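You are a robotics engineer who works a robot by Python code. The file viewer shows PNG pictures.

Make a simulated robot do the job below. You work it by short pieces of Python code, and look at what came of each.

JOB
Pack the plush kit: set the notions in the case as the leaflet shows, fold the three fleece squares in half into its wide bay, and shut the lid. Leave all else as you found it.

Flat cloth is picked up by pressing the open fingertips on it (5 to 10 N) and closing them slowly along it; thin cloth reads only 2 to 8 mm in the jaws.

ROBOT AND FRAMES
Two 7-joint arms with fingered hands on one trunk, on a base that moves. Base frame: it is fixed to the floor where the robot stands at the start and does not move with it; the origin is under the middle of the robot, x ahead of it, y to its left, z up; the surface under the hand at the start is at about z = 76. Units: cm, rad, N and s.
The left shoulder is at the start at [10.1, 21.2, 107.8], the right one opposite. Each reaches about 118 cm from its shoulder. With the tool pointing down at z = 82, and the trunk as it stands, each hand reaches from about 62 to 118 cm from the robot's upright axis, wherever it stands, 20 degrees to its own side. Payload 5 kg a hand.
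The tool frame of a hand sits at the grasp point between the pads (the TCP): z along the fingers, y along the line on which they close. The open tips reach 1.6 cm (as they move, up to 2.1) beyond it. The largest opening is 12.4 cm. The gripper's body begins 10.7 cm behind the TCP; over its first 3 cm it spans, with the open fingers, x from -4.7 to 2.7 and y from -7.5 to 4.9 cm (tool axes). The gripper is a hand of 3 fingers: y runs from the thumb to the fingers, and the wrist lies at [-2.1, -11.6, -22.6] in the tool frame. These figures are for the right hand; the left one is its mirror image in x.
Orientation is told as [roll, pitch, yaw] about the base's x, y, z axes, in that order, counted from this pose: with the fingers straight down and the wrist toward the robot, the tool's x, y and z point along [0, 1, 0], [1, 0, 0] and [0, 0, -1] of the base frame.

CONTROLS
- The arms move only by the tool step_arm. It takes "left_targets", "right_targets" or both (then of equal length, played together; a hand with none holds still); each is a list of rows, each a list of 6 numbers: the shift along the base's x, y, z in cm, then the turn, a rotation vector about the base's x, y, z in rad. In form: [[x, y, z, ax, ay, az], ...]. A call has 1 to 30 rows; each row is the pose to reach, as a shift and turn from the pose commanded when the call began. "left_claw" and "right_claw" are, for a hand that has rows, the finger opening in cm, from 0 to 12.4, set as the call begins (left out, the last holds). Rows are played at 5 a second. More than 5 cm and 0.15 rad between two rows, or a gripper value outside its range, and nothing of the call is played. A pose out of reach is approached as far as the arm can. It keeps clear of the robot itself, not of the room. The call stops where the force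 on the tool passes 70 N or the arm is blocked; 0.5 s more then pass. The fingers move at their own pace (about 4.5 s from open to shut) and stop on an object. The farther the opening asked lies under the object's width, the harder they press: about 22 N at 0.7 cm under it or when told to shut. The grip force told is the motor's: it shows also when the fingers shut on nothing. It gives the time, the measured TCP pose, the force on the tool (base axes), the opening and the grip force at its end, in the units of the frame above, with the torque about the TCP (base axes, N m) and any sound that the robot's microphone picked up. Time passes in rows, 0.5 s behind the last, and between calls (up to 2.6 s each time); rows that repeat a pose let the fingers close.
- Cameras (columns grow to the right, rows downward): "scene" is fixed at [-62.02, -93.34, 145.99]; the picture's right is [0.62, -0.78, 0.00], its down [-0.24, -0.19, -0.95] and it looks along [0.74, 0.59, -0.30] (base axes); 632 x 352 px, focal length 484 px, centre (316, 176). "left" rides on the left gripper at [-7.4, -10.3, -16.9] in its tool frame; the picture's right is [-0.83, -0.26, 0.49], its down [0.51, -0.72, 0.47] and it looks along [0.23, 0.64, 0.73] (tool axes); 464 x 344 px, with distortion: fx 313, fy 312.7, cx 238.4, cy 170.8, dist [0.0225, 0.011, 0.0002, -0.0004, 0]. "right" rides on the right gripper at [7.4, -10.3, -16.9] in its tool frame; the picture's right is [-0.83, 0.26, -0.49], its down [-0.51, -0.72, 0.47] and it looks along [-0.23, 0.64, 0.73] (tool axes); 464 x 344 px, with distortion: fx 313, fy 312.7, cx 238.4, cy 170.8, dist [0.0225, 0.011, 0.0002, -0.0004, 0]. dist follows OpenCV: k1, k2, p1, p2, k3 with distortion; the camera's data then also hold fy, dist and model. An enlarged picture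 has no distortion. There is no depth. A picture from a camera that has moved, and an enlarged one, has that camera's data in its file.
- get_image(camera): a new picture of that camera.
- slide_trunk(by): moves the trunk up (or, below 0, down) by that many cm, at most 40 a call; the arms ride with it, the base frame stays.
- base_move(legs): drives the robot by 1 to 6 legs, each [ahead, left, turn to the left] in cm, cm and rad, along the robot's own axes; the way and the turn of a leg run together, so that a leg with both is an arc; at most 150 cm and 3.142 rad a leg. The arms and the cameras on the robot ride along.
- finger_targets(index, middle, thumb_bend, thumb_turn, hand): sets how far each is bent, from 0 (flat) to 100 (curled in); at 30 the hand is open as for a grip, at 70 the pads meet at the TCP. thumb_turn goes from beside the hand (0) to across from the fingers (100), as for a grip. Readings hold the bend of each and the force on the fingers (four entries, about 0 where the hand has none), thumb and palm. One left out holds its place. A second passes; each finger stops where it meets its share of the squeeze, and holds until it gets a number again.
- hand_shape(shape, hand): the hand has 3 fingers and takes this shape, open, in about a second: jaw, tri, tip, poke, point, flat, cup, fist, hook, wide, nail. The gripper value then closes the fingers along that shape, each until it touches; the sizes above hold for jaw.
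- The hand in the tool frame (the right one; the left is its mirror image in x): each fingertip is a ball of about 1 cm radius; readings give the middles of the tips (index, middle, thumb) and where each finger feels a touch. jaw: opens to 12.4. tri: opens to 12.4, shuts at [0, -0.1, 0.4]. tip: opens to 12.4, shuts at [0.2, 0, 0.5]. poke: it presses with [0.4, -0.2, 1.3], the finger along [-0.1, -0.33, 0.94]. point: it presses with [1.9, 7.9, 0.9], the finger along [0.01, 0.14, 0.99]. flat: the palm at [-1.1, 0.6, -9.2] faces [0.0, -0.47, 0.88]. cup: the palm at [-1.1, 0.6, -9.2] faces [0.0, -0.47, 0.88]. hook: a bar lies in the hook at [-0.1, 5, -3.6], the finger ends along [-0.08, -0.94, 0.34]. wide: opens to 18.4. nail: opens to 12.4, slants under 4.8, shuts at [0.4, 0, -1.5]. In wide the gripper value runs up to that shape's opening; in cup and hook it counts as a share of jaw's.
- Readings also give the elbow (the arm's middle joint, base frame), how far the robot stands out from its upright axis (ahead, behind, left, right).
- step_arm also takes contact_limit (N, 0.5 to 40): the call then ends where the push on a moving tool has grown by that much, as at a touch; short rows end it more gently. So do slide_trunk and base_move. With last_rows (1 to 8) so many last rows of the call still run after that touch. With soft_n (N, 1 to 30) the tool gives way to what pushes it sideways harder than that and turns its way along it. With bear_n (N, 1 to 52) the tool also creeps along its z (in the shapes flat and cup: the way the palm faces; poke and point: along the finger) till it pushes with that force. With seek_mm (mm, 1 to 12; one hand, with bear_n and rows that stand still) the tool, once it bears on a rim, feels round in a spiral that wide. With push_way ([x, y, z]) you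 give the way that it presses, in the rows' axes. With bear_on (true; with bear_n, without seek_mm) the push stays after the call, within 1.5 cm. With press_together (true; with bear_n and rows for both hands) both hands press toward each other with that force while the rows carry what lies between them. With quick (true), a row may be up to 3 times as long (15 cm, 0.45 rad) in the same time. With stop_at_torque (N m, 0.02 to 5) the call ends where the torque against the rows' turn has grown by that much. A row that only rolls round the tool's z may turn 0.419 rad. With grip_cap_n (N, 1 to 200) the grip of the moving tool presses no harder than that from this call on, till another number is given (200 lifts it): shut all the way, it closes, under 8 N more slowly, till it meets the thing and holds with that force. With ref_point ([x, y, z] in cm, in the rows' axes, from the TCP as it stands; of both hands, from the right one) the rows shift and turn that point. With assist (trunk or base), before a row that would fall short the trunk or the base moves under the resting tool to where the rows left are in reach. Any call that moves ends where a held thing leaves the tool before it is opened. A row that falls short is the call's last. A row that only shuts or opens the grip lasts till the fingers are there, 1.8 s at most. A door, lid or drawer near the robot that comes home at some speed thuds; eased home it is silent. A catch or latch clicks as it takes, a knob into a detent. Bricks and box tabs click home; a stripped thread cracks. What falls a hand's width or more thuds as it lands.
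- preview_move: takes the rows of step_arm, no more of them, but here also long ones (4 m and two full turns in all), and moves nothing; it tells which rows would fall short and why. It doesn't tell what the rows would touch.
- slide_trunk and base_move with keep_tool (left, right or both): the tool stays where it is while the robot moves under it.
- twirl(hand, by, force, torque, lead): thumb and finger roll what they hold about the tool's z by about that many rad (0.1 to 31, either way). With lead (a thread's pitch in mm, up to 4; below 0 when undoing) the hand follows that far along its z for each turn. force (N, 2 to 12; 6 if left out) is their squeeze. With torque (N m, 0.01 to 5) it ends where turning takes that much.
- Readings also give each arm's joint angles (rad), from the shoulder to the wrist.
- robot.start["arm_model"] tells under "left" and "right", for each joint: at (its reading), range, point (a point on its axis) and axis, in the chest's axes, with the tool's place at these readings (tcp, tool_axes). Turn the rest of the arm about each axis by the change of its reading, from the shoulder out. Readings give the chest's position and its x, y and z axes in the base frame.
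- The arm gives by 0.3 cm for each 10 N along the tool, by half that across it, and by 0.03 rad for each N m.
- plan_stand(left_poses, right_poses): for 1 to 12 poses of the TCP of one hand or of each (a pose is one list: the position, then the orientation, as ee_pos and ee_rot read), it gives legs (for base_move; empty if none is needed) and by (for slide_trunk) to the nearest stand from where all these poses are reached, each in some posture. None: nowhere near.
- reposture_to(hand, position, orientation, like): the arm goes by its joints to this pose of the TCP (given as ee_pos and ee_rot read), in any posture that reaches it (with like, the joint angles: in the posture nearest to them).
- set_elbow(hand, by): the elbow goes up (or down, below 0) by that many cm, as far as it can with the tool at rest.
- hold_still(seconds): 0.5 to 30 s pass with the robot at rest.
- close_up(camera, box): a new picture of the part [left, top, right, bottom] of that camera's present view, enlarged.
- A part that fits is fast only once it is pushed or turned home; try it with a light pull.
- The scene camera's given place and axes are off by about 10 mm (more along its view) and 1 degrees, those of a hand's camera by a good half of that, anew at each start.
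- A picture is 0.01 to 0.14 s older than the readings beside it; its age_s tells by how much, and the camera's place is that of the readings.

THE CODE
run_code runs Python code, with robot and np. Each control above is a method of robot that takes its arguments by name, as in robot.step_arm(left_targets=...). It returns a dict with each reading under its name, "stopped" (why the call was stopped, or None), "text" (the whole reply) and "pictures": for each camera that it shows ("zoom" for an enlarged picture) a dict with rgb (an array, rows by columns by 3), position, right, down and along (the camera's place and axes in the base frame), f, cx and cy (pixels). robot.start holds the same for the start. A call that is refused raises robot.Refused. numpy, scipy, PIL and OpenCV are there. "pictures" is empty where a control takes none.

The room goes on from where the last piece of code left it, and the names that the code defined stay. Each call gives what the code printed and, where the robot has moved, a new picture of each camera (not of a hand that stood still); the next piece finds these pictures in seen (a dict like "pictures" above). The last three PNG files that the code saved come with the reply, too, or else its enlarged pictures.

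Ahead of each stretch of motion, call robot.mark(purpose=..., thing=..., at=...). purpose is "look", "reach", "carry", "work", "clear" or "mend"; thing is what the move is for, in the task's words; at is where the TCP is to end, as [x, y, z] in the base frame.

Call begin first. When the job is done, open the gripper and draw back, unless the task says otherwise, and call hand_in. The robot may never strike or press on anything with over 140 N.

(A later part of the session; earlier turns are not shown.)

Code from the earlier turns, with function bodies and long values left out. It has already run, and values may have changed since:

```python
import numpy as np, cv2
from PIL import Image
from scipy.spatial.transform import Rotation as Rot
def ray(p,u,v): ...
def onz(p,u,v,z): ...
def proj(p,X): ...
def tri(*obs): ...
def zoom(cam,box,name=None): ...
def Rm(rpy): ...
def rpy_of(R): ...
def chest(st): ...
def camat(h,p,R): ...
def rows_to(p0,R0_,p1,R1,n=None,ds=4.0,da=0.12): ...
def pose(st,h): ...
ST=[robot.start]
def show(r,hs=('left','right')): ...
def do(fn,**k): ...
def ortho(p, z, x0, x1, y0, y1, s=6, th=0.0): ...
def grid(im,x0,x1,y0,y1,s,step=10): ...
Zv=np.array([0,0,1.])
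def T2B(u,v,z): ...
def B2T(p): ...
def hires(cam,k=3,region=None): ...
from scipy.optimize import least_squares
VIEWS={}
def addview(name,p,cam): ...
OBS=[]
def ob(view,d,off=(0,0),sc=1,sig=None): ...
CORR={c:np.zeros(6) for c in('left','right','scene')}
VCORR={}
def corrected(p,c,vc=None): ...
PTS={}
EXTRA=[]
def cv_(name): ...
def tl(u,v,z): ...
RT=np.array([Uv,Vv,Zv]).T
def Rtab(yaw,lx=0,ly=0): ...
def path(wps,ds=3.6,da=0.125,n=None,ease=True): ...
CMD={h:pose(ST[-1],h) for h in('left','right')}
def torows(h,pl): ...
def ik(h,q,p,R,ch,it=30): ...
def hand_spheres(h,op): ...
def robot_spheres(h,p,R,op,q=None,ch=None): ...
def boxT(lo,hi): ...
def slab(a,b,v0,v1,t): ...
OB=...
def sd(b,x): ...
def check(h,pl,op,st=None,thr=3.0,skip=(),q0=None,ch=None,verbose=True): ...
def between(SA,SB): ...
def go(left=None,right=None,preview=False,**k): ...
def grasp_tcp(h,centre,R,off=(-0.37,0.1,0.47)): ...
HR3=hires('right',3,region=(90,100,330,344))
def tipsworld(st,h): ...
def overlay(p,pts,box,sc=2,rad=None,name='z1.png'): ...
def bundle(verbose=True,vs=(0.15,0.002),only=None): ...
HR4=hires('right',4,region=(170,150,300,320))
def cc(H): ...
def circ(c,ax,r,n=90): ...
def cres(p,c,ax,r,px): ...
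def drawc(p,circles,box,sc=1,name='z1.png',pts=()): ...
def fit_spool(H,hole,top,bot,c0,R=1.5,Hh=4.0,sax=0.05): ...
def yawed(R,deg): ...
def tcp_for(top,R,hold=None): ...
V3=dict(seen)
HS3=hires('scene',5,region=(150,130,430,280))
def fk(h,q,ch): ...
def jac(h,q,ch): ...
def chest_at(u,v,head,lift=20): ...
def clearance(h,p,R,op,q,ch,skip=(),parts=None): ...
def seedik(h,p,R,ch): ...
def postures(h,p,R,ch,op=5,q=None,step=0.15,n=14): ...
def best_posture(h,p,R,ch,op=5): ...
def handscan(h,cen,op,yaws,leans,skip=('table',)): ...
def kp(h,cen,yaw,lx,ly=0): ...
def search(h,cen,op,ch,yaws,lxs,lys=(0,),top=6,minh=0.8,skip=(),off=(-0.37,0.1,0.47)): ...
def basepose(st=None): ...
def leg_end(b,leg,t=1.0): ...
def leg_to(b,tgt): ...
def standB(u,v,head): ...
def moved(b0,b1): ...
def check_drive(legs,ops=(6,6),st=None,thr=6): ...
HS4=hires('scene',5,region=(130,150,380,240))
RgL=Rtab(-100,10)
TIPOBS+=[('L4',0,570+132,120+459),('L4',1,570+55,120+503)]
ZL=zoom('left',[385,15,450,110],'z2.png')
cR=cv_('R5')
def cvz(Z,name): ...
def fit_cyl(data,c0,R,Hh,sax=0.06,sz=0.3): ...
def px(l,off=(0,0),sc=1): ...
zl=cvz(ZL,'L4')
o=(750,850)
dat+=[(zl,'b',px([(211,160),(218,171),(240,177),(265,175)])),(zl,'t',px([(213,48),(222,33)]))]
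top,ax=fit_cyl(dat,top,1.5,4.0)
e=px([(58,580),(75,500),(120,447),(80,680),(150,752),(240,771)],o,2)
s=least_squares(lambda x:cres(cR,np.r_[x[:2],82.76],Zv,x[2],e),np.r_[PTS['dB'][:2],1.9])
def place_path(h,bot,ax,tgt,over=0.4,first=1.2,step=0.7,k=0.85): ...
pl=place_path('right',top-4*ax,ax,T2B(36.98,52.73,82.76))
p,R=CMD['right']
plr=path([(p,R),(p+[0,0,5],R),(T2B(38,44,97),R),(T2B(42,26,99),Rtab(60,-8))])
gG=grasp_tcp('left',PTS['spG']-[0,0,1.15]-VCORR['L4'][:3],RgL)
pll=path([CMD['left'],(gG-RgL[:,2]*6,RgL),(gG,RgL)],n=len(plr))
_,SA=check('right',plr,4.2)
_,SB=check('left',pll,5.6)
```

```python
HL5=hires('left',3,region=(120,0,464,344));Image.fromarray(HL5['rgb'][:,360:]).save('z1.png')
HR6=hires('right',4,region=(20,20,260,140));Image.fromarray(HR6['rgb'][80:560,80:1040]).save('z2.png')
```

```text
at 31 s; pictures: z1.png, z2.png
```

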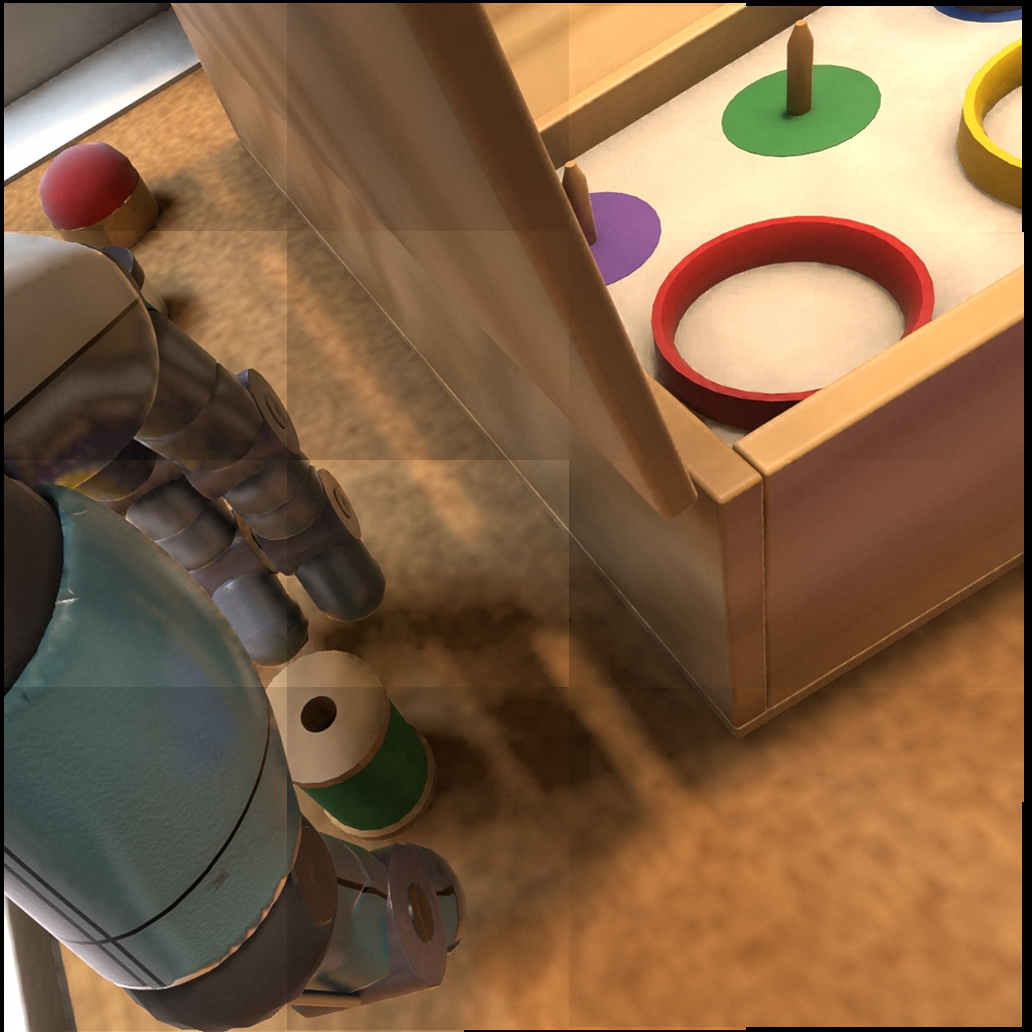

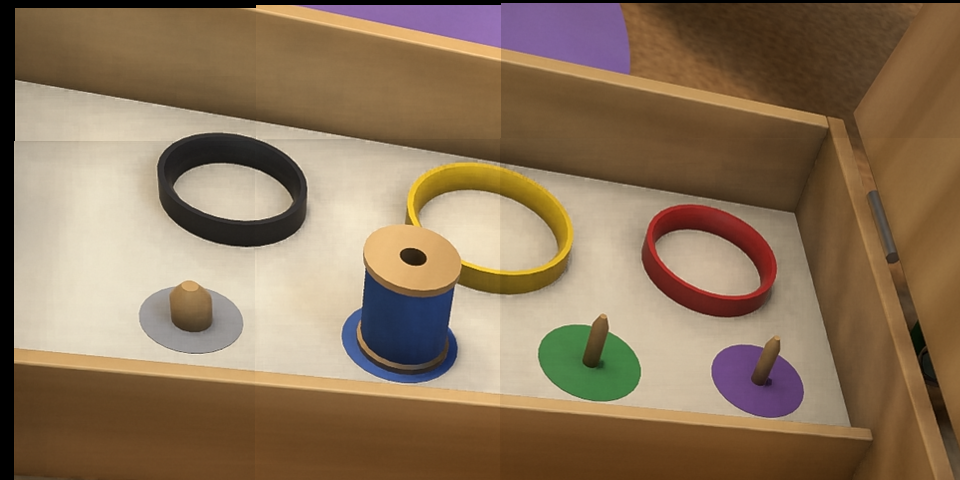

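```python
addview('L5',HL5,'left');addview('R6',HR6,'right')
ob('L5',dict(tP=(571,164),tG=(802,22),dG=(800,108),spG=(318.5,714),rimBL=(724,502),caseBL=(739,736)),off=(360,0))
ob('L4',dict(rimBL=(503,481),caseBL=(516,590)),off=(570,120))
ob('R6',dict(tT=(190,286),dT=(191,319),tG=(603,317),dG=(589.5,361.5),tP=(777,339),dP=(757.5,380),blk=(232.5,178.5),yel=(490,219),red=(710,252),topB=(413,257)),off=(80,80))
EXTRA.append(lambda P:list((P['topB']-P['dB']-[0,0,4.0])/[0.12,0.12,0.1]))
PTS['topB']=PTS['dB']+[0,0,4]
TIPOBS[:]=[t for t in TIPOBS if t[0]!='L4']+[('L5',0,360+345,582),('L5',1,360+268,626)]
bundle(only=['dB','tB','dG','tG','dP','tP','dT','tT','blk','spG','spP','tape','pot','red','yel','caseBL','rimBL','thim','gBL'])
p,R=pose(ST[-1],'left');c=cc(HL5)
X=onz(c,360+318.5,714,PTS['spG'][2]-VCORR['L5'][2]);print('spool top in tool',R.T@(X-p),' grip centre',R.T@(X-[0,0,1.15]-p))
overlay(c,tipsworld(ST[-1],'left'),(560,500,860,800),2,0.93);
```

```text
left [-0.29 -0.34 -0.17] [-0.03 -0.12  0.27]
right [ 0.2  -0.35  0.34] [0.09 0.31 0.53]
scene [-0.11  0.55  0.06] [-0.13 -0.42  1.08]
L0 [0.   0.1  0.02] [ 0.03 -0.    0.01]
L1 [ 0.02  0.04 -0.09] [ 0.07  0.01 -0.03]
L2 [-0.06  0.03 -0.02] [-0.02  0.    0.02]
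L3 [0.03 0.02 0.04] [ 0.05  0.01 -0.02]
L4 [-0.22 -0.02  0.06] [-0.02  0.09 -0.02]
L5 [-0.21 -0.02  0.  ] [ 0.01  0.06 -0.03]
R1 [ 0.05  0.12 -0.01] [ 0.08 -0.01 -0.04]
R2 [ 0.01 -0.06 -0.01] [-0.02 -0.01 -0.01]
R3 [ 0.08 -0.1   0.05] [-0.02 -0.03 -0.01]
R5 [ 0.18 -0.04 -0.01] [-0.01 -0.04 -0.02]
R6 [ 0.07 -0.08 -0.02] [-0.03 -0.03 -0.03]
blk T [31.73 58.8  83.72]
caseBL T [54.2  62.9  75.44]
dB T [37.07 52.75 82.72]
dG T [43.68 52.65 82.74]
dP T [50.3  52.51 82.75]
dT T [30.65 52.83 82.74]
gBL T [48.27 26.33 78.28]
pot T [62.74 37.55 80.85]
red T [49.12 58.55 83.62]
rimBL T [54.72 63.74 87.28]
spG T [62.32 59.85 82.06]
spP T [62.85 45.04 82.06]
tB T [37.01 52.72 85.07]
tG T [43.65 52.61 85.08]
tP T [50.26 52.49 85.08]
tT T [30.65 52.87 84.16]
tape T [66.24 52.5  80.26]
thim T [51.64 26.38 80.29]
yel T [40.38 58.69 83.63]
spool top in tool [ 0.21  0.1  -0.81]  grip centre [0.41 0.11 0.32]
at 31 s; pictures: z1.png
```

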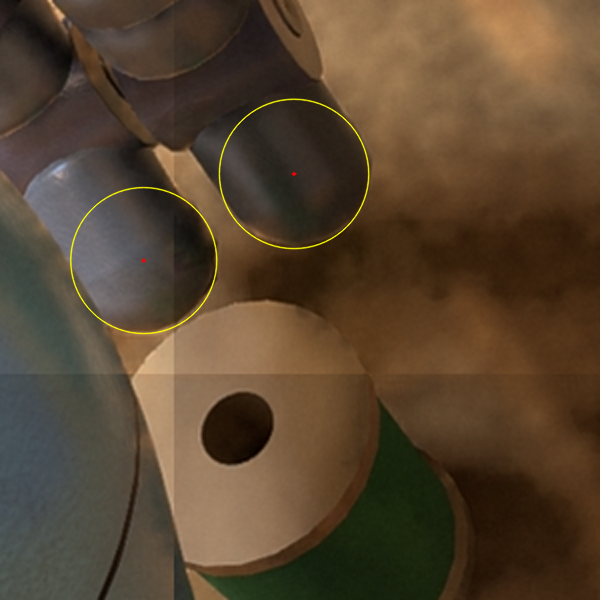

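```python
OBS[:]=[o for o in OBS if o[1]!='caseBL']
r=go(left=[CMD['left']]*2,left_claw=1.5,grip_cap_n=12)
p,R=CMD['left']
HOLD=dict(h='left',top=np.array([0.21,0.0,-0.81]))
OB['table']=boxT((18.5,-29,75),(70,116,78.1));OB['bay']=boxT((23,49,78),(53.3,63.3,82.8))
OB['spB']=boxT((35.6,51.3,82),(38.5,54.2,86.8))
for dy in(10,0,-15,-30):
    Rp=yawed(RgL,dy);pegG=PTS['dG']+T2B(0.15,0,0)
    pre=tcp_for(pegG+[0,0,4+5.3],Rp);fin=tcp_for(pegG+[0,0,4],Rp)
    pll=path([(p,R),(p+T2B(0.5,1,5),R),(T2B(61,74,92),R),(T2B(49,73,96),yawed(R,dy/2)),(pre+T2B(0,4,2.5),Rp),(pre,Rp)],ds=4.4)
    print(dy);_,SB=check('left',pll+[(fin,Rp)],2.4);go(left=pll+[(fin,Rp)],preview=True)
print(between(SB,[robot_spheres('right',*CMD['right'],4,ST[-1]['right_joint angles'],chest(ST[-1]))]))
```

```text
left T [62.27 60.01 81.33] err [ 0.02 -0.07 -0.02] rot err [0.14 0.12 0.03]
t 33.1 stopped: None
left pos [73.78, 45.11, 81.33] rot [-0.177, 0.002, -1.963] F [0.2, -0.1, -0.1] T [0.01, 0.04, -0.03] open 2.52 grip 8.1 ff [2.6, 2.5, 0.0, 0.1, 5.4, 0.0]
   q [0.503, 0.983, -0.147, 1.806, 1.635, -1.503, -1.038] elbow [52.6, 84.8, 101.0] tips [[-0.85, 1.84, 0.41], [1.59, 1.95, 0.38], [0.02, -2.33, 0.28]] bend [65.0, 64.0, 61.0, 100.0]
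["left joints allow a turn about the tool's z of: [2.443, -2.443]"]
10
left 15 rows ikerr 0.000 {'lid': (2.8, 'fing', 3), 'bay': (1.4, 'tip', 14), 'div': (0.4, 'tip', 14)} q [ 0.06  1.03  0.07  2.37  1.47 -1.25 -0.56] elbowT [ 23.31  99.72 103.59]
['every row is in reach']
0
left 15 rows ikerr 0.000 {'lid': (2.0, 'wrist', 14), 'bay': (1.4, 'tip', 14), 'div': (0.3, 'tip', 14), 'spB': (2.8, 'tip', 14)} q [ 0.17  1.09 -0.04  2.33  1.56 -1.28 -0.7 ] elbowT [ 26.55  99.63 105.02]
['every row is in reach']
-15
left 15 rows ikerr 0.000 {'lid': (-0.4, 'wrist', 14), 'bay': (1.4, 'tip', 14), 'div': (0.2, 'tip', 14), 'spB': (2.2, 'tip', 14)} q [ 0.36  1.13 -0.24  2.28  1.66 -1.38 -0.89] elbowT [ 30.84  98.56 106.04]
['every row is in reach']
-30
left 15 rows ikerr 0.000 {'lid': (-2.2, 'wrist', 14), 'handle': (2.4, 'wrist', 13), 'bay': (1.4, 'tip', 14), 'div': (0.3, 'tip', 14), 'spB': (1.8, 'tip', 14)} q [ 0.53  1.09 -0.39  2.24  1.7  -1.53 -1.06] elbowT [ 33.91  96.39 104.9 ]
['every row is in reach']
(14.3, 'body', 'fing', 13)
at 33 s; pictures: scene, left
```

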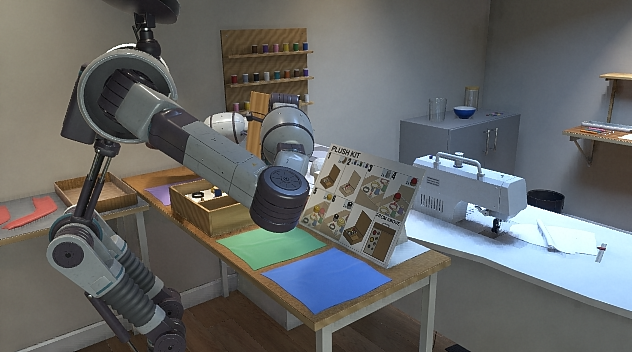

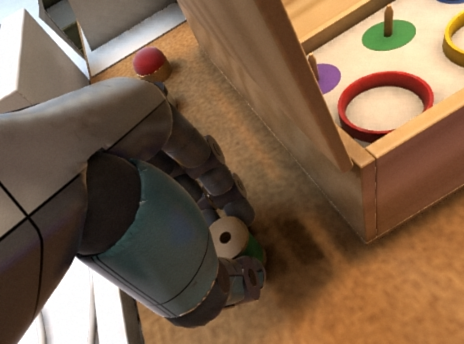

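```python
OB['div']=boxT((23,48.5,78),(53.3,49.3,84.0))
Rp=yawed(RgL,10);pre=tcp_for(pegG+[0,0,4+5.3],Rp);fin=tcp_for(pegG+[0,0,4],Rp)
pll=path([(p,R),(p+T2B(0.8,1.5,5),R),(T2B(61,74,92),R),(T2B(49,73,96),yawed(R,6)),(pre+T2B(0,4,2.5),Rp),(pre,Rp)],ds=4.4)
robot.mark(purpose='carry',thing='green spool',at=[float(x) for x in fin])
r=go(left=pll)
HL6=hires('left',4,region=(170,150,400,344));Image.fromarray(HL6['rgb'][600:,680:1600]).save('z1.png')
ZR=zoom('right',[125,35,215,130],'z2.png')
```

```text
left T [43.44 52.58 91.28] err [-0.05 -0.07  0.  ] rot err [-0.11  0.08 -0.12]
t 36.6 stopped: None
left pos [53.79, 41.93, 91.28] rot [-0.176, -0.002, -1.791] F [-0.1, -0.1, -0.2] T [0.01, -0.02, 0.01] open 2.1 grip 8.7 ff [3.6, 3.0, 0.0, 0.0, 6.8, 0.0]
   q [0.119, 0.991, 0.164, 2.426, 1.532, -1.384, -0.483] elbow [44.68, 90.99, 101.99] tips [[-0.87, 1.81, 0.43], [1.61, 1.93, 0.43], [0.02, -2.33, 0.28]] bend [65.0, 64.0, 62.0, 100.0]
["left joints allow a turn about the tool's z of: [3.316, -0.175]"]
at 37 s; pictures: scene, left, z1.png, z2.png
```

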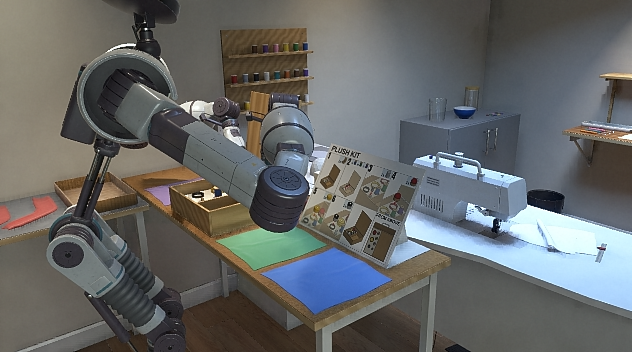

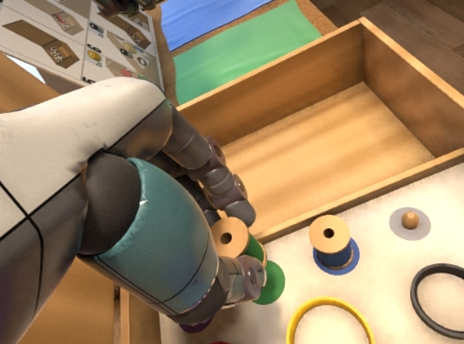

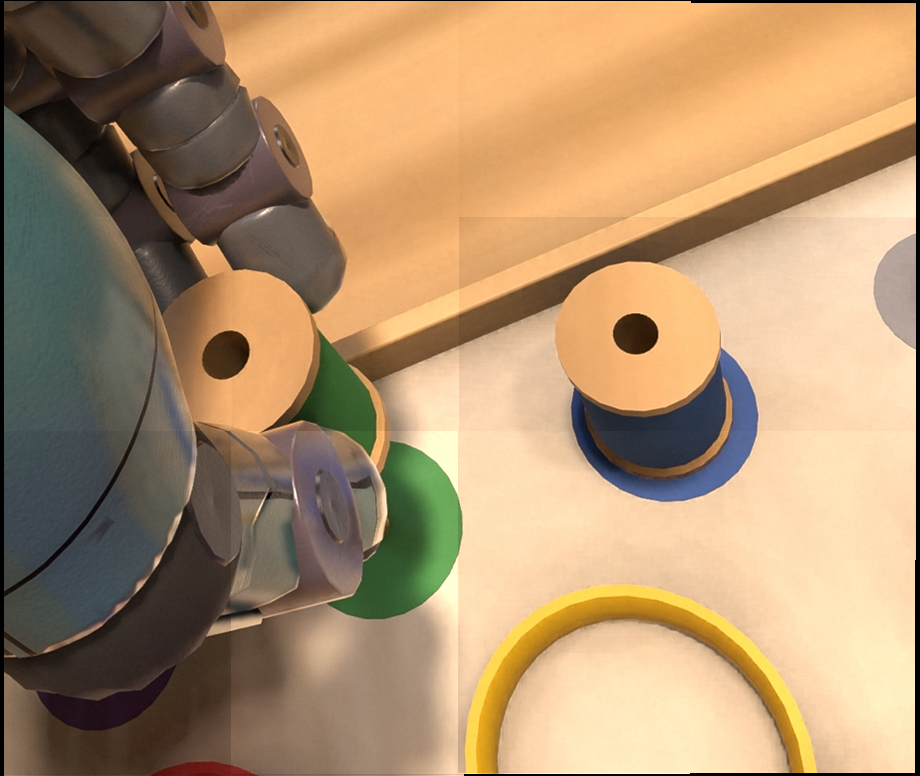

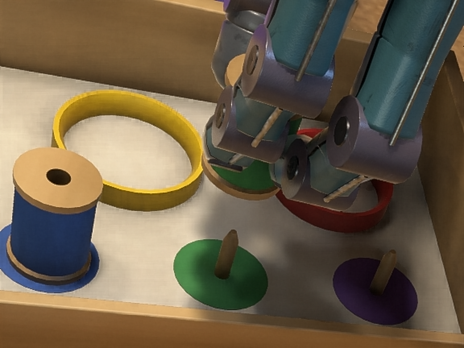

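```python
o=(680,600);c=cc(HL6)
def discfit(c,e,z,c0,r=None):
    s=least_squares(lambda x:cres(c,np.r_[x[:2],z],Zv,r or x[2],e),np.r_[c0[:2],1.9]);return np.r_[s.x[:2],z],s.x[2]
dg,rr_=discfit(c,px([(392,441),(440,465),(462,522),(448,575),(410,609),(372,618),(335,608)],o),82.74,PTS['dG'],1.94);print('green disc told',B2T(dg),'blue top told',B2T(onz(c,680+635.5,600+333.5,86.73)),B2T(PTS['topB']))
addview('L6',HL6,'left');ob('L6',dict(dG=tuple(proj(c,dg)),topB=(680+635.5,600+333.5)));bundle(False);print(VCORR['L6'][:3]@RT)
cL=cv_('L6');zr=cvz(ZR,'R6')
p,R=pose(ST[-1],'left');top=p+R@HOLD['top']
dat=[(cL,'c',px((226,354.5),o)),(cL,'t',px([(168,306),(195,279),(240,269),(285,287),(309,318),(314,352),(303,392),(280,420),(245,432)],o)),(cL,'b',px([(381,400),(388,435),(384,465)],o))]
fit_cyl(dat,top,1.5,4.0)
dat+=[(zr,'b',px([(202,160),(210,182),(232,196),(258,199),(277,193)])),(zr,'t',px([(226,72),(235,57)]))]
top,ax=fit_cyl(dat,top,1.5,4.0);print(B2T(PTS['tG']),B2T(PTS['dG']))
drawc(zr,[(top,ax,1.5),(top-4*ax,ax,1.5),(PTS['dG'],Zv,1.94)],(150,20,350,330),2,pts=[PTS['tG']]);
```

```text
green disc told [44.02 52.53 82.74] blue top told [37.39 52.63 86.73] [37.11 52.72 86.71]
[-0.19  0.05 -0.05]
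top [43.49 52.71 92.21] bottom [43.43 52.75 88.21] axis [ 0.01 -0.01  1.  ] res [-0.4 -0.6 -0.2  2.   0.  -2.  -0.7  0.3  1.5  1.2 -3.3  0.1 -0.2  0.8  0.6  0.2 -0.2]
top [43.5  52.68 92.16] bottom [43.43 52.72 88.16] axis [ 0.02 -0.01  1.  ] res [-0.3 -0.6 -0.   2.1  0.1 -1.9 -0.7  0.4  1.6  1.3 -3.2 -0.1 -0.2  0.9 -0.8  1.2  0.5 -1.7  0.1 -0.3 -0.3  0.4  0.2 -0.2]
[43.7  52.59 85.13] [43.75 52.63 82.79]
at 37 s; pictures: z1.png
```

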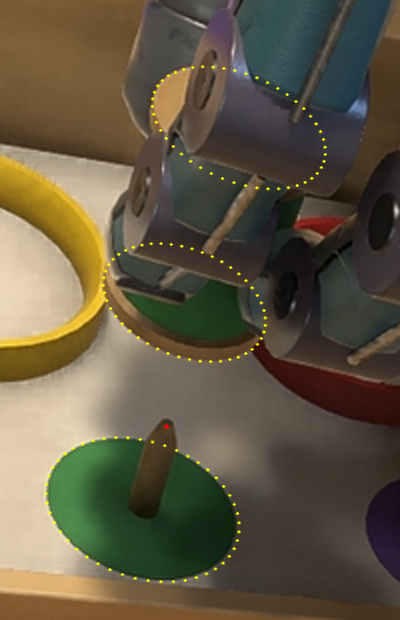

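```python
pl=place_path('left',top-4*ax,ax,T2B(43.76,52.61,82.79),k=0.5)
r=go(left=pl,contact_limit=4)
ZR2=zoom('right',[125,50,215,130],'z1.png')
```

```text
left T [43.8  52.47 85.82] err [ 0.01 -0.08  0.31] rot err [-0.08  0.16 -0.12]
t 39.7 stopped: stopped in row 8 (left hand): the force on the tool changed by as much as was asked; the commanded pose now lies on the row's line, as far along as the tool got
left pos [54.12, 41.75, 85.82] rot [-0.169, -0.007, -1.791] F [-0.1, 0.0, 0.5] T [0.05, -0.03, -0.01] open 2.16 grip 10.1 ff [6.0, 4.9, 0.0, 0.0, 8.3, 0.1]
   q [0.077, 0.951, 0.094, 2.365, 1.449, -1.326, -0.576] elbow [42.6, 90.89, 100.41] tips [[-0.81, 1.78, 0.38], [1.45, 1.93, 0.43], [-0.11, -2.37, 0.34]] bend [65.0, 64.0, 62.0, 100.0]
["left joints allow a turn about the tool's z of: [3.316, -0.524]", "stopped in row 8 (left hand): the force on the tool changed by as much as was asked; the commanded pose now lies on the row's line, as far along as the tool got"]
at 40 s; pictures: scene, left, z1.png
```

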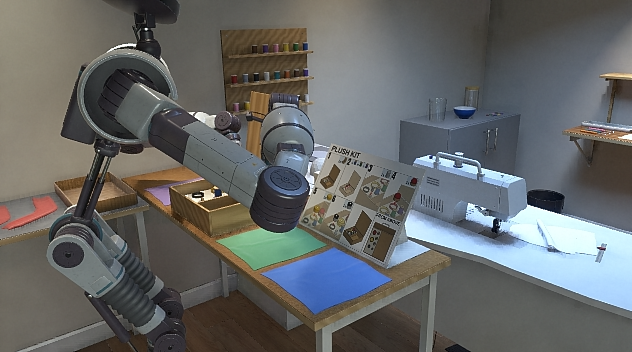

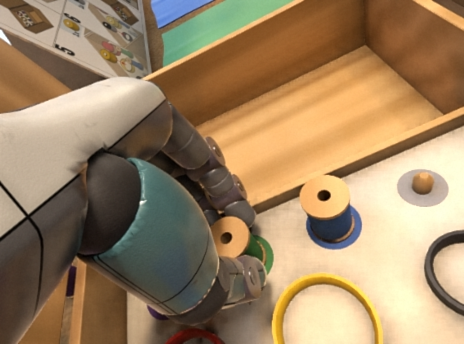

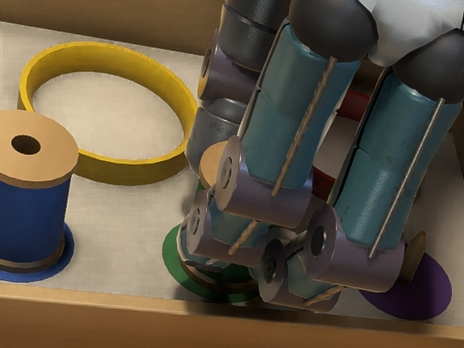

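```python
def intool(cam,st,h,u,v,x):
    p,R=pose(st,h);o_,d=ray(cam,u,v);o_=R.T@(o_-p);d=R.T@d;return o_+d*(x-o_[0])/d[0]
cs4=cc(HS4);st4=HS4['st']
for n,(u,v,x) in dict(thDIP=(1023,180,-1.2),thIP=(1008,108,-1.3),mDIP=(1155,214,-2.7),mPIP=(1194,163,-2.8),mMCP=(1180,55,-3),spool=(1080,196,0)).items(): print(n,intool(cs4,st4,'right',u+650,v+760,x))
for x in(1.9,2.2):
  print(x,[intool(cc(HR4),HR4['st'],'right',u+680,v+600,x) for u,v in((268,141),(357,12))],[intool(cc(HR4),HR4['st'],'right',u+680,v+600,x-0.9) for u,v in((222,517),(340,516))])
  print(x,[intool(cc(HR3),HR3['st'],'right',u+270,v+300,x) for u,v in((465,197),(533,102))],[intool(cc(HR3),HR3['st'],'right',u+270,v+300,x-0.9) for u,v in((383,632),(485,597))])
def drawsph(cam,S,box,sc=1,name='z1.png'):
    l,t,r_,b=box;im=cv2.resize(cam['rgb'][t:b,l:r_],None,fx=sc,fy=sc,interpolation=cv2.INTER_CUBIC)
    im=np.clip((im/255.)**0.7*255,0,255).astype(np.uint8)
    for X,r,n in S:
        dpt=(X-cam['position'])@cam['along']
        if dpt<2: continue
        u,v=proj(cam,X);cv2.circle(im,(int(((u-l+0.5)*sc)*16),int(((v-t+0.5)*sc)*16)),int(16*sc*r*cam['f']/dpt),(255,255,0),1,cv2.LINE_AA,4)
    if name: Image.fromarray(im).save(name)
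    return im
drawsph(cs4,robot_spheres('right',*pose(st4,'right'),2.3,st4['right_joint angles'],chest(st4)),(1400,760,1900,1100),2)
HR7=hires('right',2,region=(0,0,300,200));VCORR['tmp']=VCORR['R6'];drawsph(corrected(HR7,CORR['right'],VCORR['R6']),robot_spheres('left',*pose(ST[-1],'left'),2.3,ST[-1]['left_joint angles'],chest(ST[-1])),(100,0,600,300),2,'z2.png')
drawsph(corrected(V3['scene'],CORR['scene']),robot_spheres('right',*pose(HS3['st'],'right'),2.3,HS3['st']['right_joint angles'],chest(HS3['st'])),(200,40,560,220),2,'z3.png');
```

```text
thDIP [-1.2  -2.95 -2.53]
thIP [-1.3  -3.89 -7.06]
mDIP [-2.7   3.84 -1.03]
mPIP [-2.8   5.66 -4.18]
mMCP [ -3.     4.44 -10.82]
spool [ 0.    0.32 -0.53]
1.9 [array([ 1.9 ,  3.27, -0.9 ]), array([ 1.9 ,  4.8 , -3.12])] [array([ 1.  , -3.26, -1.48]), array([ 1.  , -4.04, -4.81])]
1.9 [array([ 1.9 ,  4.95, -1.1 ]), array([ 1.9 ,  6.35, -3.51])] [array([ 1. , -5. , -1.6]), array([ 1.  , -5.  , -4.87])]
2.2 [array([ 2.2 ,  2.55, -1.78]), array([ 2.2 ,  4.  , -3.88])] [array([ 1.3 , -3.56, -2.21]), array([ 1.3 , -4.31, -5.38])]
2.2 [array([ 2.2 ,  4.14, -1.97]), array([ 2.2 ,  5.46, -4.24])] [array([ 1.3 , -5.23, -2.32]), array([ 1.3 , -5.23, -5.44])]
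at 40 s; pictures: z1.png, z2.png, z3.png
```

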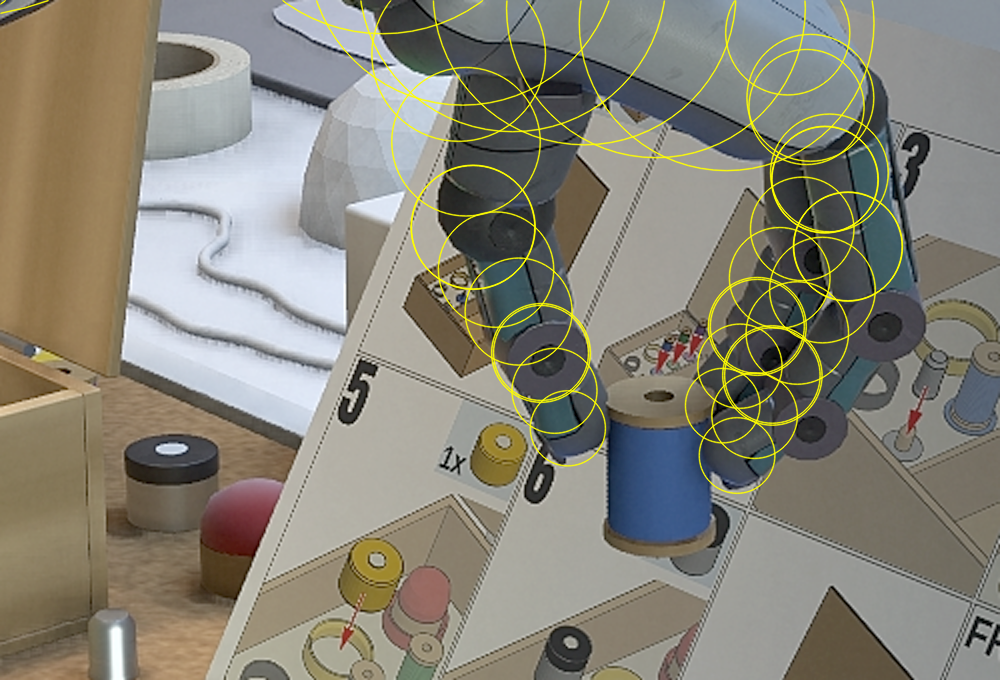

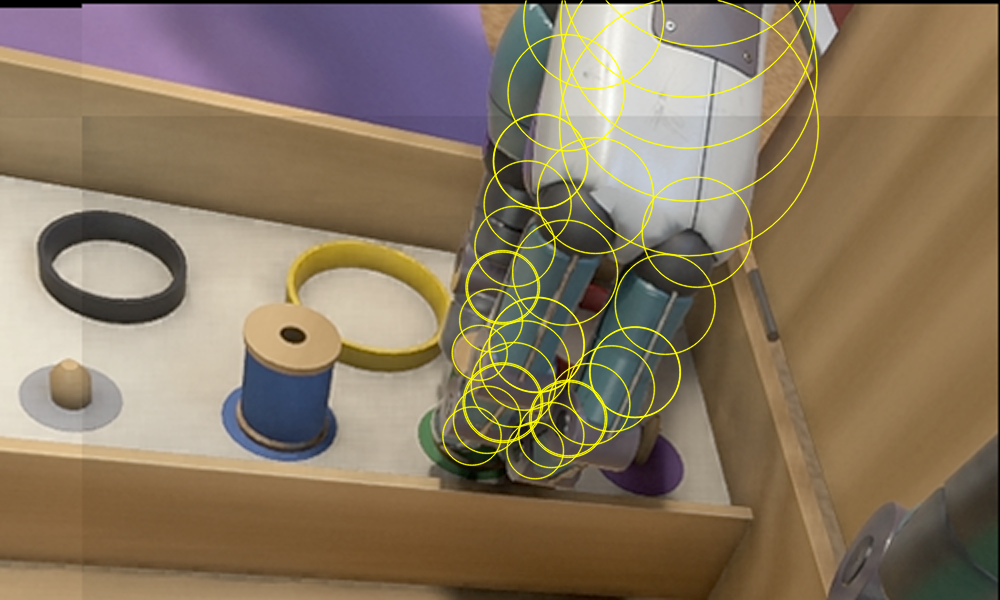

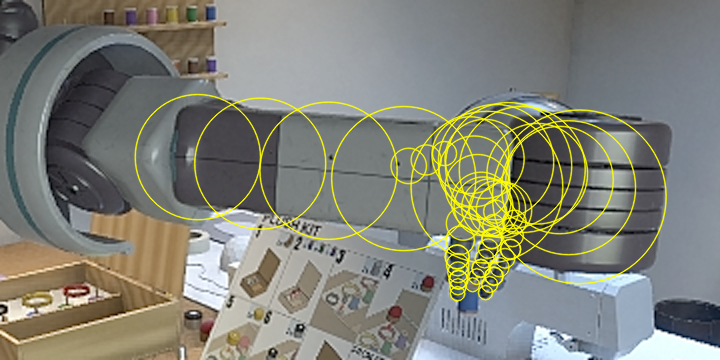

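```python
from functools import lru_cache
@lru_cache(None)
def hand_spheres(h,op):
    y=op/2+0.85;S=[]
    def cap(a,b,r0,r1,n,nm,first=False):
        for t in np.linspace(0,1,n)[0 if first else 1:]: S.append((np.array(a)*(1-t)+np.array(b)*t,r0*(1-t)+r1*t,nm))
    yd=y+np.interp(op,[0,2.4,6,12.4],[1.7,1.5,1.1,0.2]);yp=np.interp(op,[0,2.4,6,12.4],[4.2,5.1,6.4,7.7]);zp=np.interp(op,[0,6,12.4],[-3.3,-3.7,-4.5]);zd=np.interp(op,[0,6,12.4],[-0.8,-1.15,-1.6])
    for x,xb in((0.85,1.0),(-1.55,-2.1)):
        xd=x*0.8+xb*0.2;xp=x*0.55+xb*0.45
        cap((x,y,0.5),(xd,yd,zd),0.97,1.3,3,'tip',True);cap((xd,yd,zd),(xp,yp,zp),1.2,1.4,3,'fing');cap((xp,yp,zp),(xb,3.6,-10),1.3,1.6,5,'fing')
    yt=y+0.25;yi=np.interp(op,[0,2.4,6,12.4],[3.5,4.1,5.1,6.2])
    cap((0,-yt,0.3),(0,-yt-1.0,-2.0),1,1.4,3,'tip',True);cap((0,-yt-1,-2),(0,-yi,-6),1.3,1.6,4,'thumb');cap((0,-yi,-6),(0.8,-4.5,-10),1.6,2.3,4,'thumb')
    for xx in(0.3,-2.2): cap((xx,2.4,-11.8),(xx,-4.8,-13.8),2.4,2.5,6,'body',True)
    cap((-1.5,-5.5,-15.5),(-2.1,-11.6,-22.6),3.8,4.6,4,'wrist',True)
    cap((7.4,-10.3,-16.9),(2,-11,-21),2.3,1.5,3,'cam',True)
    m=np.array([-1,1,1]) if h=='left' else np.ones(3)
    return [(a*m,r,n) for a,r,n in S]
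def sd(b,x):
    if isinstance(b[1],str):
        l=np.stack([np.linalg.norm((x-b[0])[...,:2],axis=-1)-b[2][0],np.abs(x[...,2]-b[0][2])-b[2][1]],-1)
    else: l=np.abs((x-b[0])@b[1])-b[2]
    return np.linalg.norm(np.maximum(l,0),axis=-1)+np.minimum(l.max(axis=-1),0)
def cylT(u,v,r,z0,z1): return (np.array([u,v,(z0+z1)/2]),'cyl',np.array([r,(z1-z0)/2]))
cL4=cv_('L4');o=(570,120)
print('tape r',np.array(cres(cL4,PTS['tape'],Zv,0,px([(104,535),(200,505),(150,569),(185,548)],o))),'pot r',np.array(cres(cL4,PTS['pot'],Zv,0,px([(120,290),(100,270),(95,318)],o))))
cs3=cv_('S3');cL5=cv_('L5');cR1=cv_('R1')
cen,res_=tri((cL4,570+69,120+216),(cL5,360+88,186),(cR1,81,31),(cs3,800+728,720+303));print('cushion dome',B2T(cen),res_)
print('cushion base r',[B2T(onz(cL5,360+u,v,78.1)) for u,v in((157,205),(150,228),(125,247))],[B2T(onz(cL4,570+u,120+v,78.1)) for u,v in((111,232),(100,255),(75,266))],[B2T(onz(cR1,u/3-.33,v/3-.33,78.1)) for u,v in((222,128),(250,139),(278,128))])
OB.update(spB=cylT(37.1,52.7,1.5,82,86.8),spG=cylT(43.75,52.6,1.5,82,86.8),tape=cylT(66.25,52.5,2.3,78,80.3),pot=cylT(62.75,37.55,1.8,78,80.9),cush=cylT(60.4,29.5,2.1,78,82.3),thim=cylT(51.65,26.4,0.9,78,80.3),
 ringR=cylT(49.1,58.55,2.8,82,83.7),ringY=cylT(40.4,58.7,3.1,82,83.7),ringK=cylT(31.75,58.8,2.35,82,83.7),wallB=boxT((53.6,30.3,78),(54.6,63.9,87.3)),lid=slab((54.9,87.8),(61.2,119.5),30.4,63.8,1.0))
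ch=chest(ST[-1]);cen=B2T(PTS['spP'])-[0,0,1.15]
out=search('left',cen,5,ch,list(range(-195,20,15)),range(-60,71,10),(-12,0,12),top=0,minh=0.9)
def place_scan(h,cen,R,op,ch,skip=(),yaws=range(-180,180,15),off=(-0.37,0.1,0.47)):
    res=[]
    for dy in yaws:
        Rp=yawed(R,dy);p=grasp_tcp(h,T2B(*cen),Rp,off);c=clearance(h,p,Rp,op,None,None,('bay',)+tuple(skip))
        if c[0]<0.2: continue
        b=best_posture(h,p,Rp,ch,op)
        if b: res.append((min(c[0],b[0][0]),dy,c,b[0],b[1]))
    return sorted(res,key=lambda r:-r[0])
for o_ in out[:16]:
    ps=place_scan('left',(50.3,52.5,85.65),Rtab(*o_[1]),3.6,ch)
    print(o_[0],o_[1],o_[2],o_[3],o_[4],'| place',ps[:2])
```

```text
tape r [2.38 2.49 2.6  2.49] pot r [1.98 1.65 2.14]
cushion dome [61.1  30.04 80.32] [0.06 0.18 0.12 0.14]
cushion base r [array([59.16, 30.3 , 78.1 ]), array([59.98, 31.68, 78.1 ]), array([61.36, 31.91, 78.1 ])] [array([59.38, 30.83, 78.1 ]), array([60.81, 32.14, 78.1 ]), array([62.51, 31.75, 78.1 ])] [array([59.27, 29.83, 78.1 ]), array([60.27, 28.55, 78.1 ]), array([62.21, 28.54, 78.1 ])]
2.4 (-195, -40, -12) (2.4, 'lid', 'fing') (5.0, 'lid', 'fore') 0.13 | place [(0.7, 90, (0.7, 'ringR', 'tip'), (4.6, 'wall', 'elbow'), 0.13)]
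2.0 (-195, -30, -12) (2.0, 'lid', 'fing') (4.6, 'lid', 'fore') 0.21 | place [(0.7, 75, (0.7, 'spG', 'fing'), (8.8, 'side', 'elbow'), 0.25), (0.6, 90, (0.6, 'ringR', 'tip'), (9.5, 'wall', 'elbow'), 0.15)]
2.0 (-60, 50, -12) (2.0, 'lid', 'cam') (5.8, 'iron', 'fore') 0.43 | place []
1.9 (-180, -50, -12) (1.9, 'wallB', 'fing') (4.3, 'iron', 'fore') 0.2 | place [(0.5, 75, (0.5, 'div', 'tip'), (8.7, 'wall', 'elbow'), 0.13)]
1.8 (-150, 20, -12) (1.8, 'tape', 'tip') (3.4, 'lid', 'fore') 0.4 | place []
1.8 (-150, 20, 0) (1.8, 'pot', 'tip') (1.8, 'lid', 'fore') 0.42 | place [(-0.3, -105, (0.9, 'ringR', 'tip'), (-0.3, 'lid', 'fore'), 0.13)]
1.8 (-60, 50, 0) (1.8, 'pot', 'tip') (4.6, 'lid', 'fore') 0.82 | place []
1.8 (-45, 60, 0) (1.8, 'table', 'fing') (6.0, 'iron', 'fore') 0.53 | place [(-3.1, 150, (0.2, 'spG', 'fing'), (-3.1, 'wallF', 'fore'), 0.2)]
1.7 (-195, -50, 0) (1.7, 'wallB', 'fing') (3.7, 'lid', 'fore') 0.12 | place []
1.7 (-195, -20, -12) (1.7, 'lid', 'fing') (3.4, 'lid', 'fore') 0.27 | place [(0.6, 90, (0.6, 'ringR', 'tip'), (10.0, 'wall', 'elbow'), 0.2), (0.5, 75, (0.5, 'wallB', 'tip'), (8.0, 'lid', 'fore'), 0.29)]
1.7 (-180, -60, -12) (1.7, 'tape', 'thumb') (4.3, 'lid', 'fore') 0.12 | place []
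1.7 (-180, -40, -12) (1.7, 'lid', 'fing') (5.1, 'lid', 'fore') 0.14 | place [(0.7, 75, (0.7, 'ringR', 'tip'), (4.6, 'wall', 'elbow'), 0.13)]
1.7 (-75, 40, -12) (1.7, 'tape', 'tip') (4.7, 'iron', 'fore') 0.71 | place []
1.7 (-60, 40, 0) (1.7, 'pot', 'tip') (3.9, 'lid', 'fore') 0.55 | place []
1.7 (-60, 60, -12) (1.7, 'tape', 'thumb') (5.7, 'iron', 'fore') 0.65 | place []
1.7 (-60, 60, 0) (1.7, 'tape', 'thumb') (4.4, 'lid', 'fore') 0.62 | place [(-3.1, 165, (0.2, 'spG', 'fing'), (-3.1, 'wallF', 'fore'), 0.2)]
at 40 s; pictures: none, as the robot has not moved
```

```python
OB.update(tape=cylT(66.25,52.5,2.5,78,80.3),pot=cylT(62.75,37.55,1.85,78,80.9),cush=cylT(61.1,30.05,1.95,78,82.2))
out=search('left',cen,4.4,ch,list(range(-210,-149,10)),range(-40,-14,5),(-8,-4,0),top=0,minh=0.9)
for o_ in out[:22]:
    ps=place_scan('left',(50.3,52.5,85.65),Rtab(*o_[1]),3.6,ch,yaws=range(40,130,5))
    print(o_[0],o_[1],o_[2],o_[3],o_[4],o_[6],'| place',ps[:1])
```

```text
2.8 (-210, -35, -4) (2.8, 'lid', 'fing') (3.3, 'lid', 'fore') 0.11 [ 51.98  81.27 109.07] | place [(0.8, 95, (0.8, 'div', 'tip'), (9.1, 'side', 'elbow'), 0.12)]
2.6 (-200, -40, -8) (2.6, 'lid', 'fing') (4.3, 'lid', 'fore') 0.12 [ 51.11  82.5  108.79] | place [(0.6, 85, (0.6, 'spG', 'fing'), (9.7, 'wall', 'elbow'), 0.16)]
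2.5 (-210, -35, 0) (2.5, 'wallB', 'fing') (2.8, 'lid', 'fore') 0.12 [ 51.18  82.86 109.39] | place [(0.7, 90, (0.7, 'spG', 'fing'), (9.2, 'side', 'elbow'), 0.12)]
2.5 (-210, -25, -8) (2.5, 'lid', 'fing') (2.5, 'lid', 'fore') 0.17 [ 55.36  78.73 114.31] | place [(0.9, 95, (0.9, 'ringR', 'tip'), (9.6, 'wall', 'elbow'), 0.2)]
2.4 (-200, -40, -4) (2.4, 'wallB', 'fing') (3.8, 'lid', 'fore') 0.11 [ 50.91  84.17 110.62] | place [(0.3, 80, (0.3, 'spG', 'fing'), (6.7, 'wall', 'elbow'), 0.15)]
2.4 (-200, -35, -8) (2.4, 'lid', 'fing') (4.4, 'lid', 'fore') 0.12 [ 53.71  81.98 114.39] | place [(0.8, 85, (0.8, 'spG', 'fing'), (9.1, 'side', 'elbow'), 0.16)]
2.3 (-210, -30, 0) (2.3, 'wallB', 'fing') (2.9, 'lid', 'fore') 0.12 [ 54.24  82.18 116.54] | place [(0.9, 90, (0.9, 'spG', 'fing'), (9.4, 'side', 'elbow'), 0.13)]
2.3 (-200, -35, -4) (2.3, 'wallB', 'fing') (3.7, 'lid', 'fore') 0.11 [ 53.77  83.19 116.97] | place [(0.8, 85, (0.8, 'div', 'tip'), (9.1, 'side', 'elbow'), 0.12)]
2.2 (-210, -20, -4) (2.2, 'lid', 'fing') (2.2, 'lid', 'fore') 0.25 [ 55.41  79.58 115.84] | place [(1.0, 95, (1.0, 'div', 'tip'), (9.0, 'lid', 'fore'), 0.18)]
2.2 (-200, -30, -8) (2.2, 'lid', 'fing') (4.1, 'lid', 'fore') 0.16 [ 55.32  80.81 117.92] | place [(0.9, 85, (0.9, 'ringR', 'tip'), (9.9, 'wall', 'elbow'), 0.18)]
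2.1 (-210, -25, 0) (2.1, 'wallB', 'fing') (2.4, 'lid', 'fore') 0.17 [ 55.4   81.15 119.09] | place [(0.9, 90, (0.9, 'div', 'tip'), (9.6, 'wall', 'elbow'), 0.15)]
2.1 (-200, -30, -4) (2.1, 'lid', 'fing') (3.6, 'lid', 'fore') 0.12 [ 55.9   81.14 122.07] | place [(0.8, 85, (0.8, 'div', 'tip'), (9.4, 'side', 'elbow'), 0.14)]
2.1 (-190, -40, -8) (2.1, 'lid', 'fing') (4.5, 'lid', 'fore') 0.13 [ 51.83  85.07 114.45] | place [(0.6, 75, (0.6, 'spG', 'fing'), (9.7, 'wall', 'elbow'), 0.16)]
2.0 (-200, -40, 0) (2.0, 'wallB', 'fing') (3.4, 'lid', 'fore') 0.11 [ 50.33  85.71 111.72] | place [(0.5, 80, (0.5, 'spG', 'fing'), (9.2, 'side', 'elbow'), 0.11)]
2.0 (-190, -35, -8) (2.0, 'lid', 'fing') (4.2, 'lid', 'fore') 0.14 [ 54.01  83.6  118.97] | place [(0.8, 75, (0.8, 'spG', 'fing'), (9.1, 'side', 'elbow'), 0.16)]
1.9 (-200, -35, 0) (1.9, 'wallB', 'fing') (3.0, 'lid', 'fore') 0.11 [ 53.19  84.58 118.03] | place [(0.7, 80, (0.7, 'spG', 'fing'), (9.2, 'side', 'elbow'), 0.12)]
1.9 (-200, -25, -4) (1.9, 'lid', 'fing') (3.1, 'lid', 'fore') 0.24 [ 55.54  81.27 120.12] | place [(0.9, 80, (0.9, 'wallB', 'tip'), (9.7, 'wall', 'elbow'), 0.19)]
1.9 (-200, -20, -8) (1.9, 'lid', 'fing') (3.1, 'lid', 'fore') 0.27 [ 55.12  79.99 115.52] | place [(0.9, 85, (0.9, 'ringR', 'tip'), (8.6, 'side', 'elbow'), 0.22)]
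1.9 (-190, -40, -4) (1.9, 'wallB', 'fing') (4.1, 'lid', 'fore') 0.15 [ 50.69  86.62 114.31] | place [(0.3, 70, (0.3, 'spG', 'fing'), (6.7, 'wall', 'elbow'), 0.15)]
1.9 (-190, -30, -8) (1.9, 'lid', 'fing') (3.9, 'lid', 'fore') 0.18 [ 55.47  81.93 121.97] | place [(0.9, 75, (0.9, 'ringR', 'tip'), (9.9, 'wall', 'elbow'), 0.18)]
1.8 (-200, -30, 0) (1.8, 'wallB', 'fing') (2.6, 'lid', 'fore') 0.12 [ 55.41  82.34 123.33] | place [(0.9, 80, (0.9, 'spG', 'fing'), (9.4, 'side', 'elbow'), 0.13)]
1.8 (-190, -35, -4) (1.8, 'wallB', 'fing') (3.5, 'lid', 'fore') 0.2 [ 52.46  85.55 117.66] | place [(0.8, 75, (0.8, 'div', 'tip'), (9.1, 'side', 'elbow'), 0.12)]
at 40 s; pictures: none, as the robot has not moved
```

```python
RgP=Rtab(-205,-27,-4);gP=grasp_tcp('left',PTS['spP']-[0,0,1.15]-T2B(-0.2,0,0),RgP)
p,R=CMD['left']
entry=T2B(64.5,63,92)
pl1=path([(p,R),(p+[0,0,5.5],R),(T2B(45,66,96),Rtab(-100,3)),(T2B(55,76,97),Rtab(-140,-10)),(T2B(64,71,95),Rtab(-190,-24,-4)),(entry,RgP)],ds=4.2,da=0.135)
pl2=path([(entry,RgP),(gP-RgP[:,2]*6.5,RgP),(gP,RgP)],ds=3)
print(B2T(gP),B2T(gP-RgP[:,2]*6.5))
q1,_=check('left',pl1,4.4,thr=4);q2,_=check('left',pl2,4.4,q0=q1,thr=4)
go(left=pl1,preview=True);go(left=(pl1+pl2)[::2]+[pl2[-1]],preview=True)
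for o_ in postures('left',gP,RgP,ch,4.4): print(o_)
```

```text
[63.44 45.47 81.2 ] [65.09 47.94 86.98]
left 21 rows ikerr 0.000 {'bay': (3.7, 'tip', 0), 'div': (2.5, 'tip', 0), 'spG': (1.0, 'tip', 0), 'ringY': (3.4, 'tip', 0), 'lid': (1.6, 'fing', 20)} q [ 1.55  1.2  -1.33  1.64  2.04 -1.97 -2.88] elbowT [ 46.63  93.13 119.65]
left 9 rows ikerr 0.000 {'lid': (1.1, 'fing', 0), 'table': (1.5, 'tip', 8), 'wallB': (2.5, 'fing', 8), 'tape': (3.7, 'tip', 7)} q [ 1.48  0.89 -1.38  1.54  1.98 -1.78 -2.75] elbowT [ 53.09  81.66 112.13]
['every row is in reach']
['every row is in reach']
((1.7, 'lid', 'fore'), 0.03, array([ 1.22,  0.82, -0.97,  1.54,  1.8 , -1.97, -2.68]), array([ 49.91,  80.63, 104.65]))
((2.1, 'lid', 'fore'), 0.09, array([ 1.28,  0.84, -1.08,  1.54,  1.85, -1.92, -2.7 ]), array([ 50.82,  81.15, 106.7 ]))
((2.4, 'lid', 'fore'), 0.14, array([ 1.35,  0.86, -1.19,  1.54,  1.9 , -1.87, -2.71]), array([ 51.69,  81.48, 108.72]))
((2.7, 'lid', 'fore'), 0.19, array([ 1.43,  0.88, -1.3 ,  1.54,  1.95, -1.82, -2.73]), array([ 52.51,  81.64, 110.7 ]))
((2.9, 'lid', 'fore'), 0.24, array([ 1.5 ,  0.89, -1.41,  1.54,  1.99, -1.77, -2.75]), array([ 53.29,  81.65, 112.65]))
((3.1, 'lid', 'fore'), 0.23, array([ 1.57,  0.89, -1.52,  1.54,  2.04, -1.72, -2.78]), array([ 54.03,  81.51, 114.57]))
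((3.2, 'lid', 'fore'), 0.2, array([ 1.65,  0.89, -1.63,  1.54,  2.08, -1.68, -2.8 ]), array([ 54.75,  81.23, 116.48]))
((3.3, 'lid', 'fore'), 0.18, array([ 1.72,  0.89, -1.74,  1.54,  2.13, -1.64, -2.82]), array([ 55.43,  80.81, 118.38]))
((3.3, 'lid', 'fore'), 0.15, array([ 1.8 ,  0.88, -1.85,  1.54,  2.18, -1.59, -2.85]), array([ 56.08,  80.25, 120.28]))
((3.3, 'lid', 'fore'), 0.12, array([ 1.87,  0.86, -1.96,  1.54,  2.23, -1.55, -2.88]), array([ 56.71,  79.53, 122.19]))
((3.0, 'lid', 'fore'), 0.08, array([ 1.94,  0.84, -2.07,  1.54,  2.28, -1.51, -2.92]), array([ 57.31,  78.64, 124.1 ]))
((2.5, 'lid', 'fore'), 0.05, array([ 2.  ,  0.81, -2.17,  1.54,  2.34, -1.47, -2.96]), array([ 57.87,  77.56, 126.02]))
((2.1, 'lid', 'fore'), 0.01, array([ 2.06,  0.78, -2.27,  1.54,  2.4 , -1.43, -3.  ]), array([ 58.37,  76.36, 127.83]))
at 40 s; pictures: scene
```

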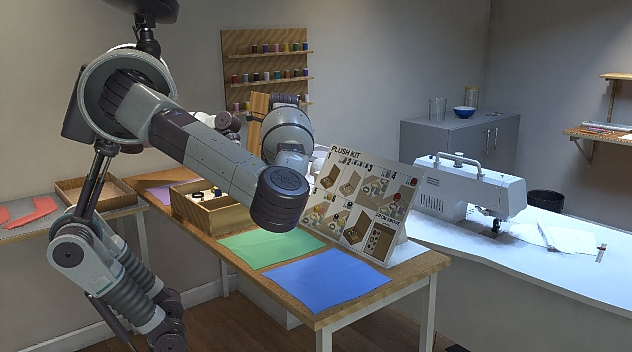

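```python
robot.mark(purpose='clear',thing='green spool',at=[float(x) for x in p+[0,0,5.5]])
r=go(left=[CMD['left']],left_claw=3.8)
p,R=CMD['left']
entry=T2B(66.3,62,88.5);Re=Rtab(-197,-26,-4)
pl1=path([(p,R),(p+[0,0,5.5],R),(T2B(45,66,96),Rtab(-100,3)),(T2B(55,76,96),Rtab(-140,-10)),(T2B(65,71,92),Rtab(-183,-23,-4)),(entry,Re)],ds=4.2,da=0.135)
q1,_=check('left',pl1,4.4,thr=4);go(left=pl1,preview=True)
robot.mark(purpose='reach',thing='purple spool',at=[float(x) for x in gP])
r=go(left=pl1)
```

```text
left T [43.8  52.46 85.81] err [ 0.   -0.01 -0.01] rot err [0. 0. 0.]
t 41.1 stopped: None
left pos [54.12, 41.74, 85.81] rot [-0.169, -0.007, -1.791] F [-0.2, -0.2, -0.1] T [0.02, -0.03, 0.0] open 3.82 grip 0.1 ff [0.0, 0.0, 0.0, 0.1, 0.0, 0.0]
   q [0.077, 0.951, 0.094, 2.365, 1.449, -1.326, -0.578] elbow [42.6, 90.89, 100.41] tips [[-0.8, 2.79, 0.51], [1.63, 2.76, 0.51], [0.04, -2.96, 0.34]] bend [58.0, 58.0, 58.0, 100.0]
["left joints allow a turn about the tool's z of: [3.316, -0.524]"]
left 20 rows ikerr 0.000 {'bay': (3.8, 'tip', 0), 'div': (2.6, 'tip', 0), 'spG': (1.0, 'tip', 0), 'ringY': (3.5, 'tip', 0), 'lid': (3.1, 'fing', 18)} q [ 1.35  1.15 -1.1   1.57  1.99 -1.95 -2.79] elbowT [ 46.32  92.12 115.3 ]
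['every row is in reach']
left T [66.27 62.02 88.47] err [-0.03  0.02 -0.03] rot err [ 0.21 -0.05  0.27]
t 45.8 stopped: None
left pos [78.12, 46.21, 88.47] rot [0.451, -0.063, 2.601] F [0.1, 0.4, -0.3] T [-0.06, 0.06, 0.05] open 3.86 grip 0.0 ff [0.0, 0.1, 0.1, 0.0, 0.0, 0.0]
   q [1.215, 1.112, -0.909, 1.567, 1.934, -2.009, -2.751] elbow [64.31, 79.7, 112.48] tips [[-0.8, 2.79, 0.51], [1.65, 2.92, 0.49], [0.04, -2.96, 0.34]] bend [58.0, 58.0, 58.0, 100.0]
["left joints allow a turn about the tool's z of: [0.175, -2.793]"]
at 46 s; pictures: scene, left
```

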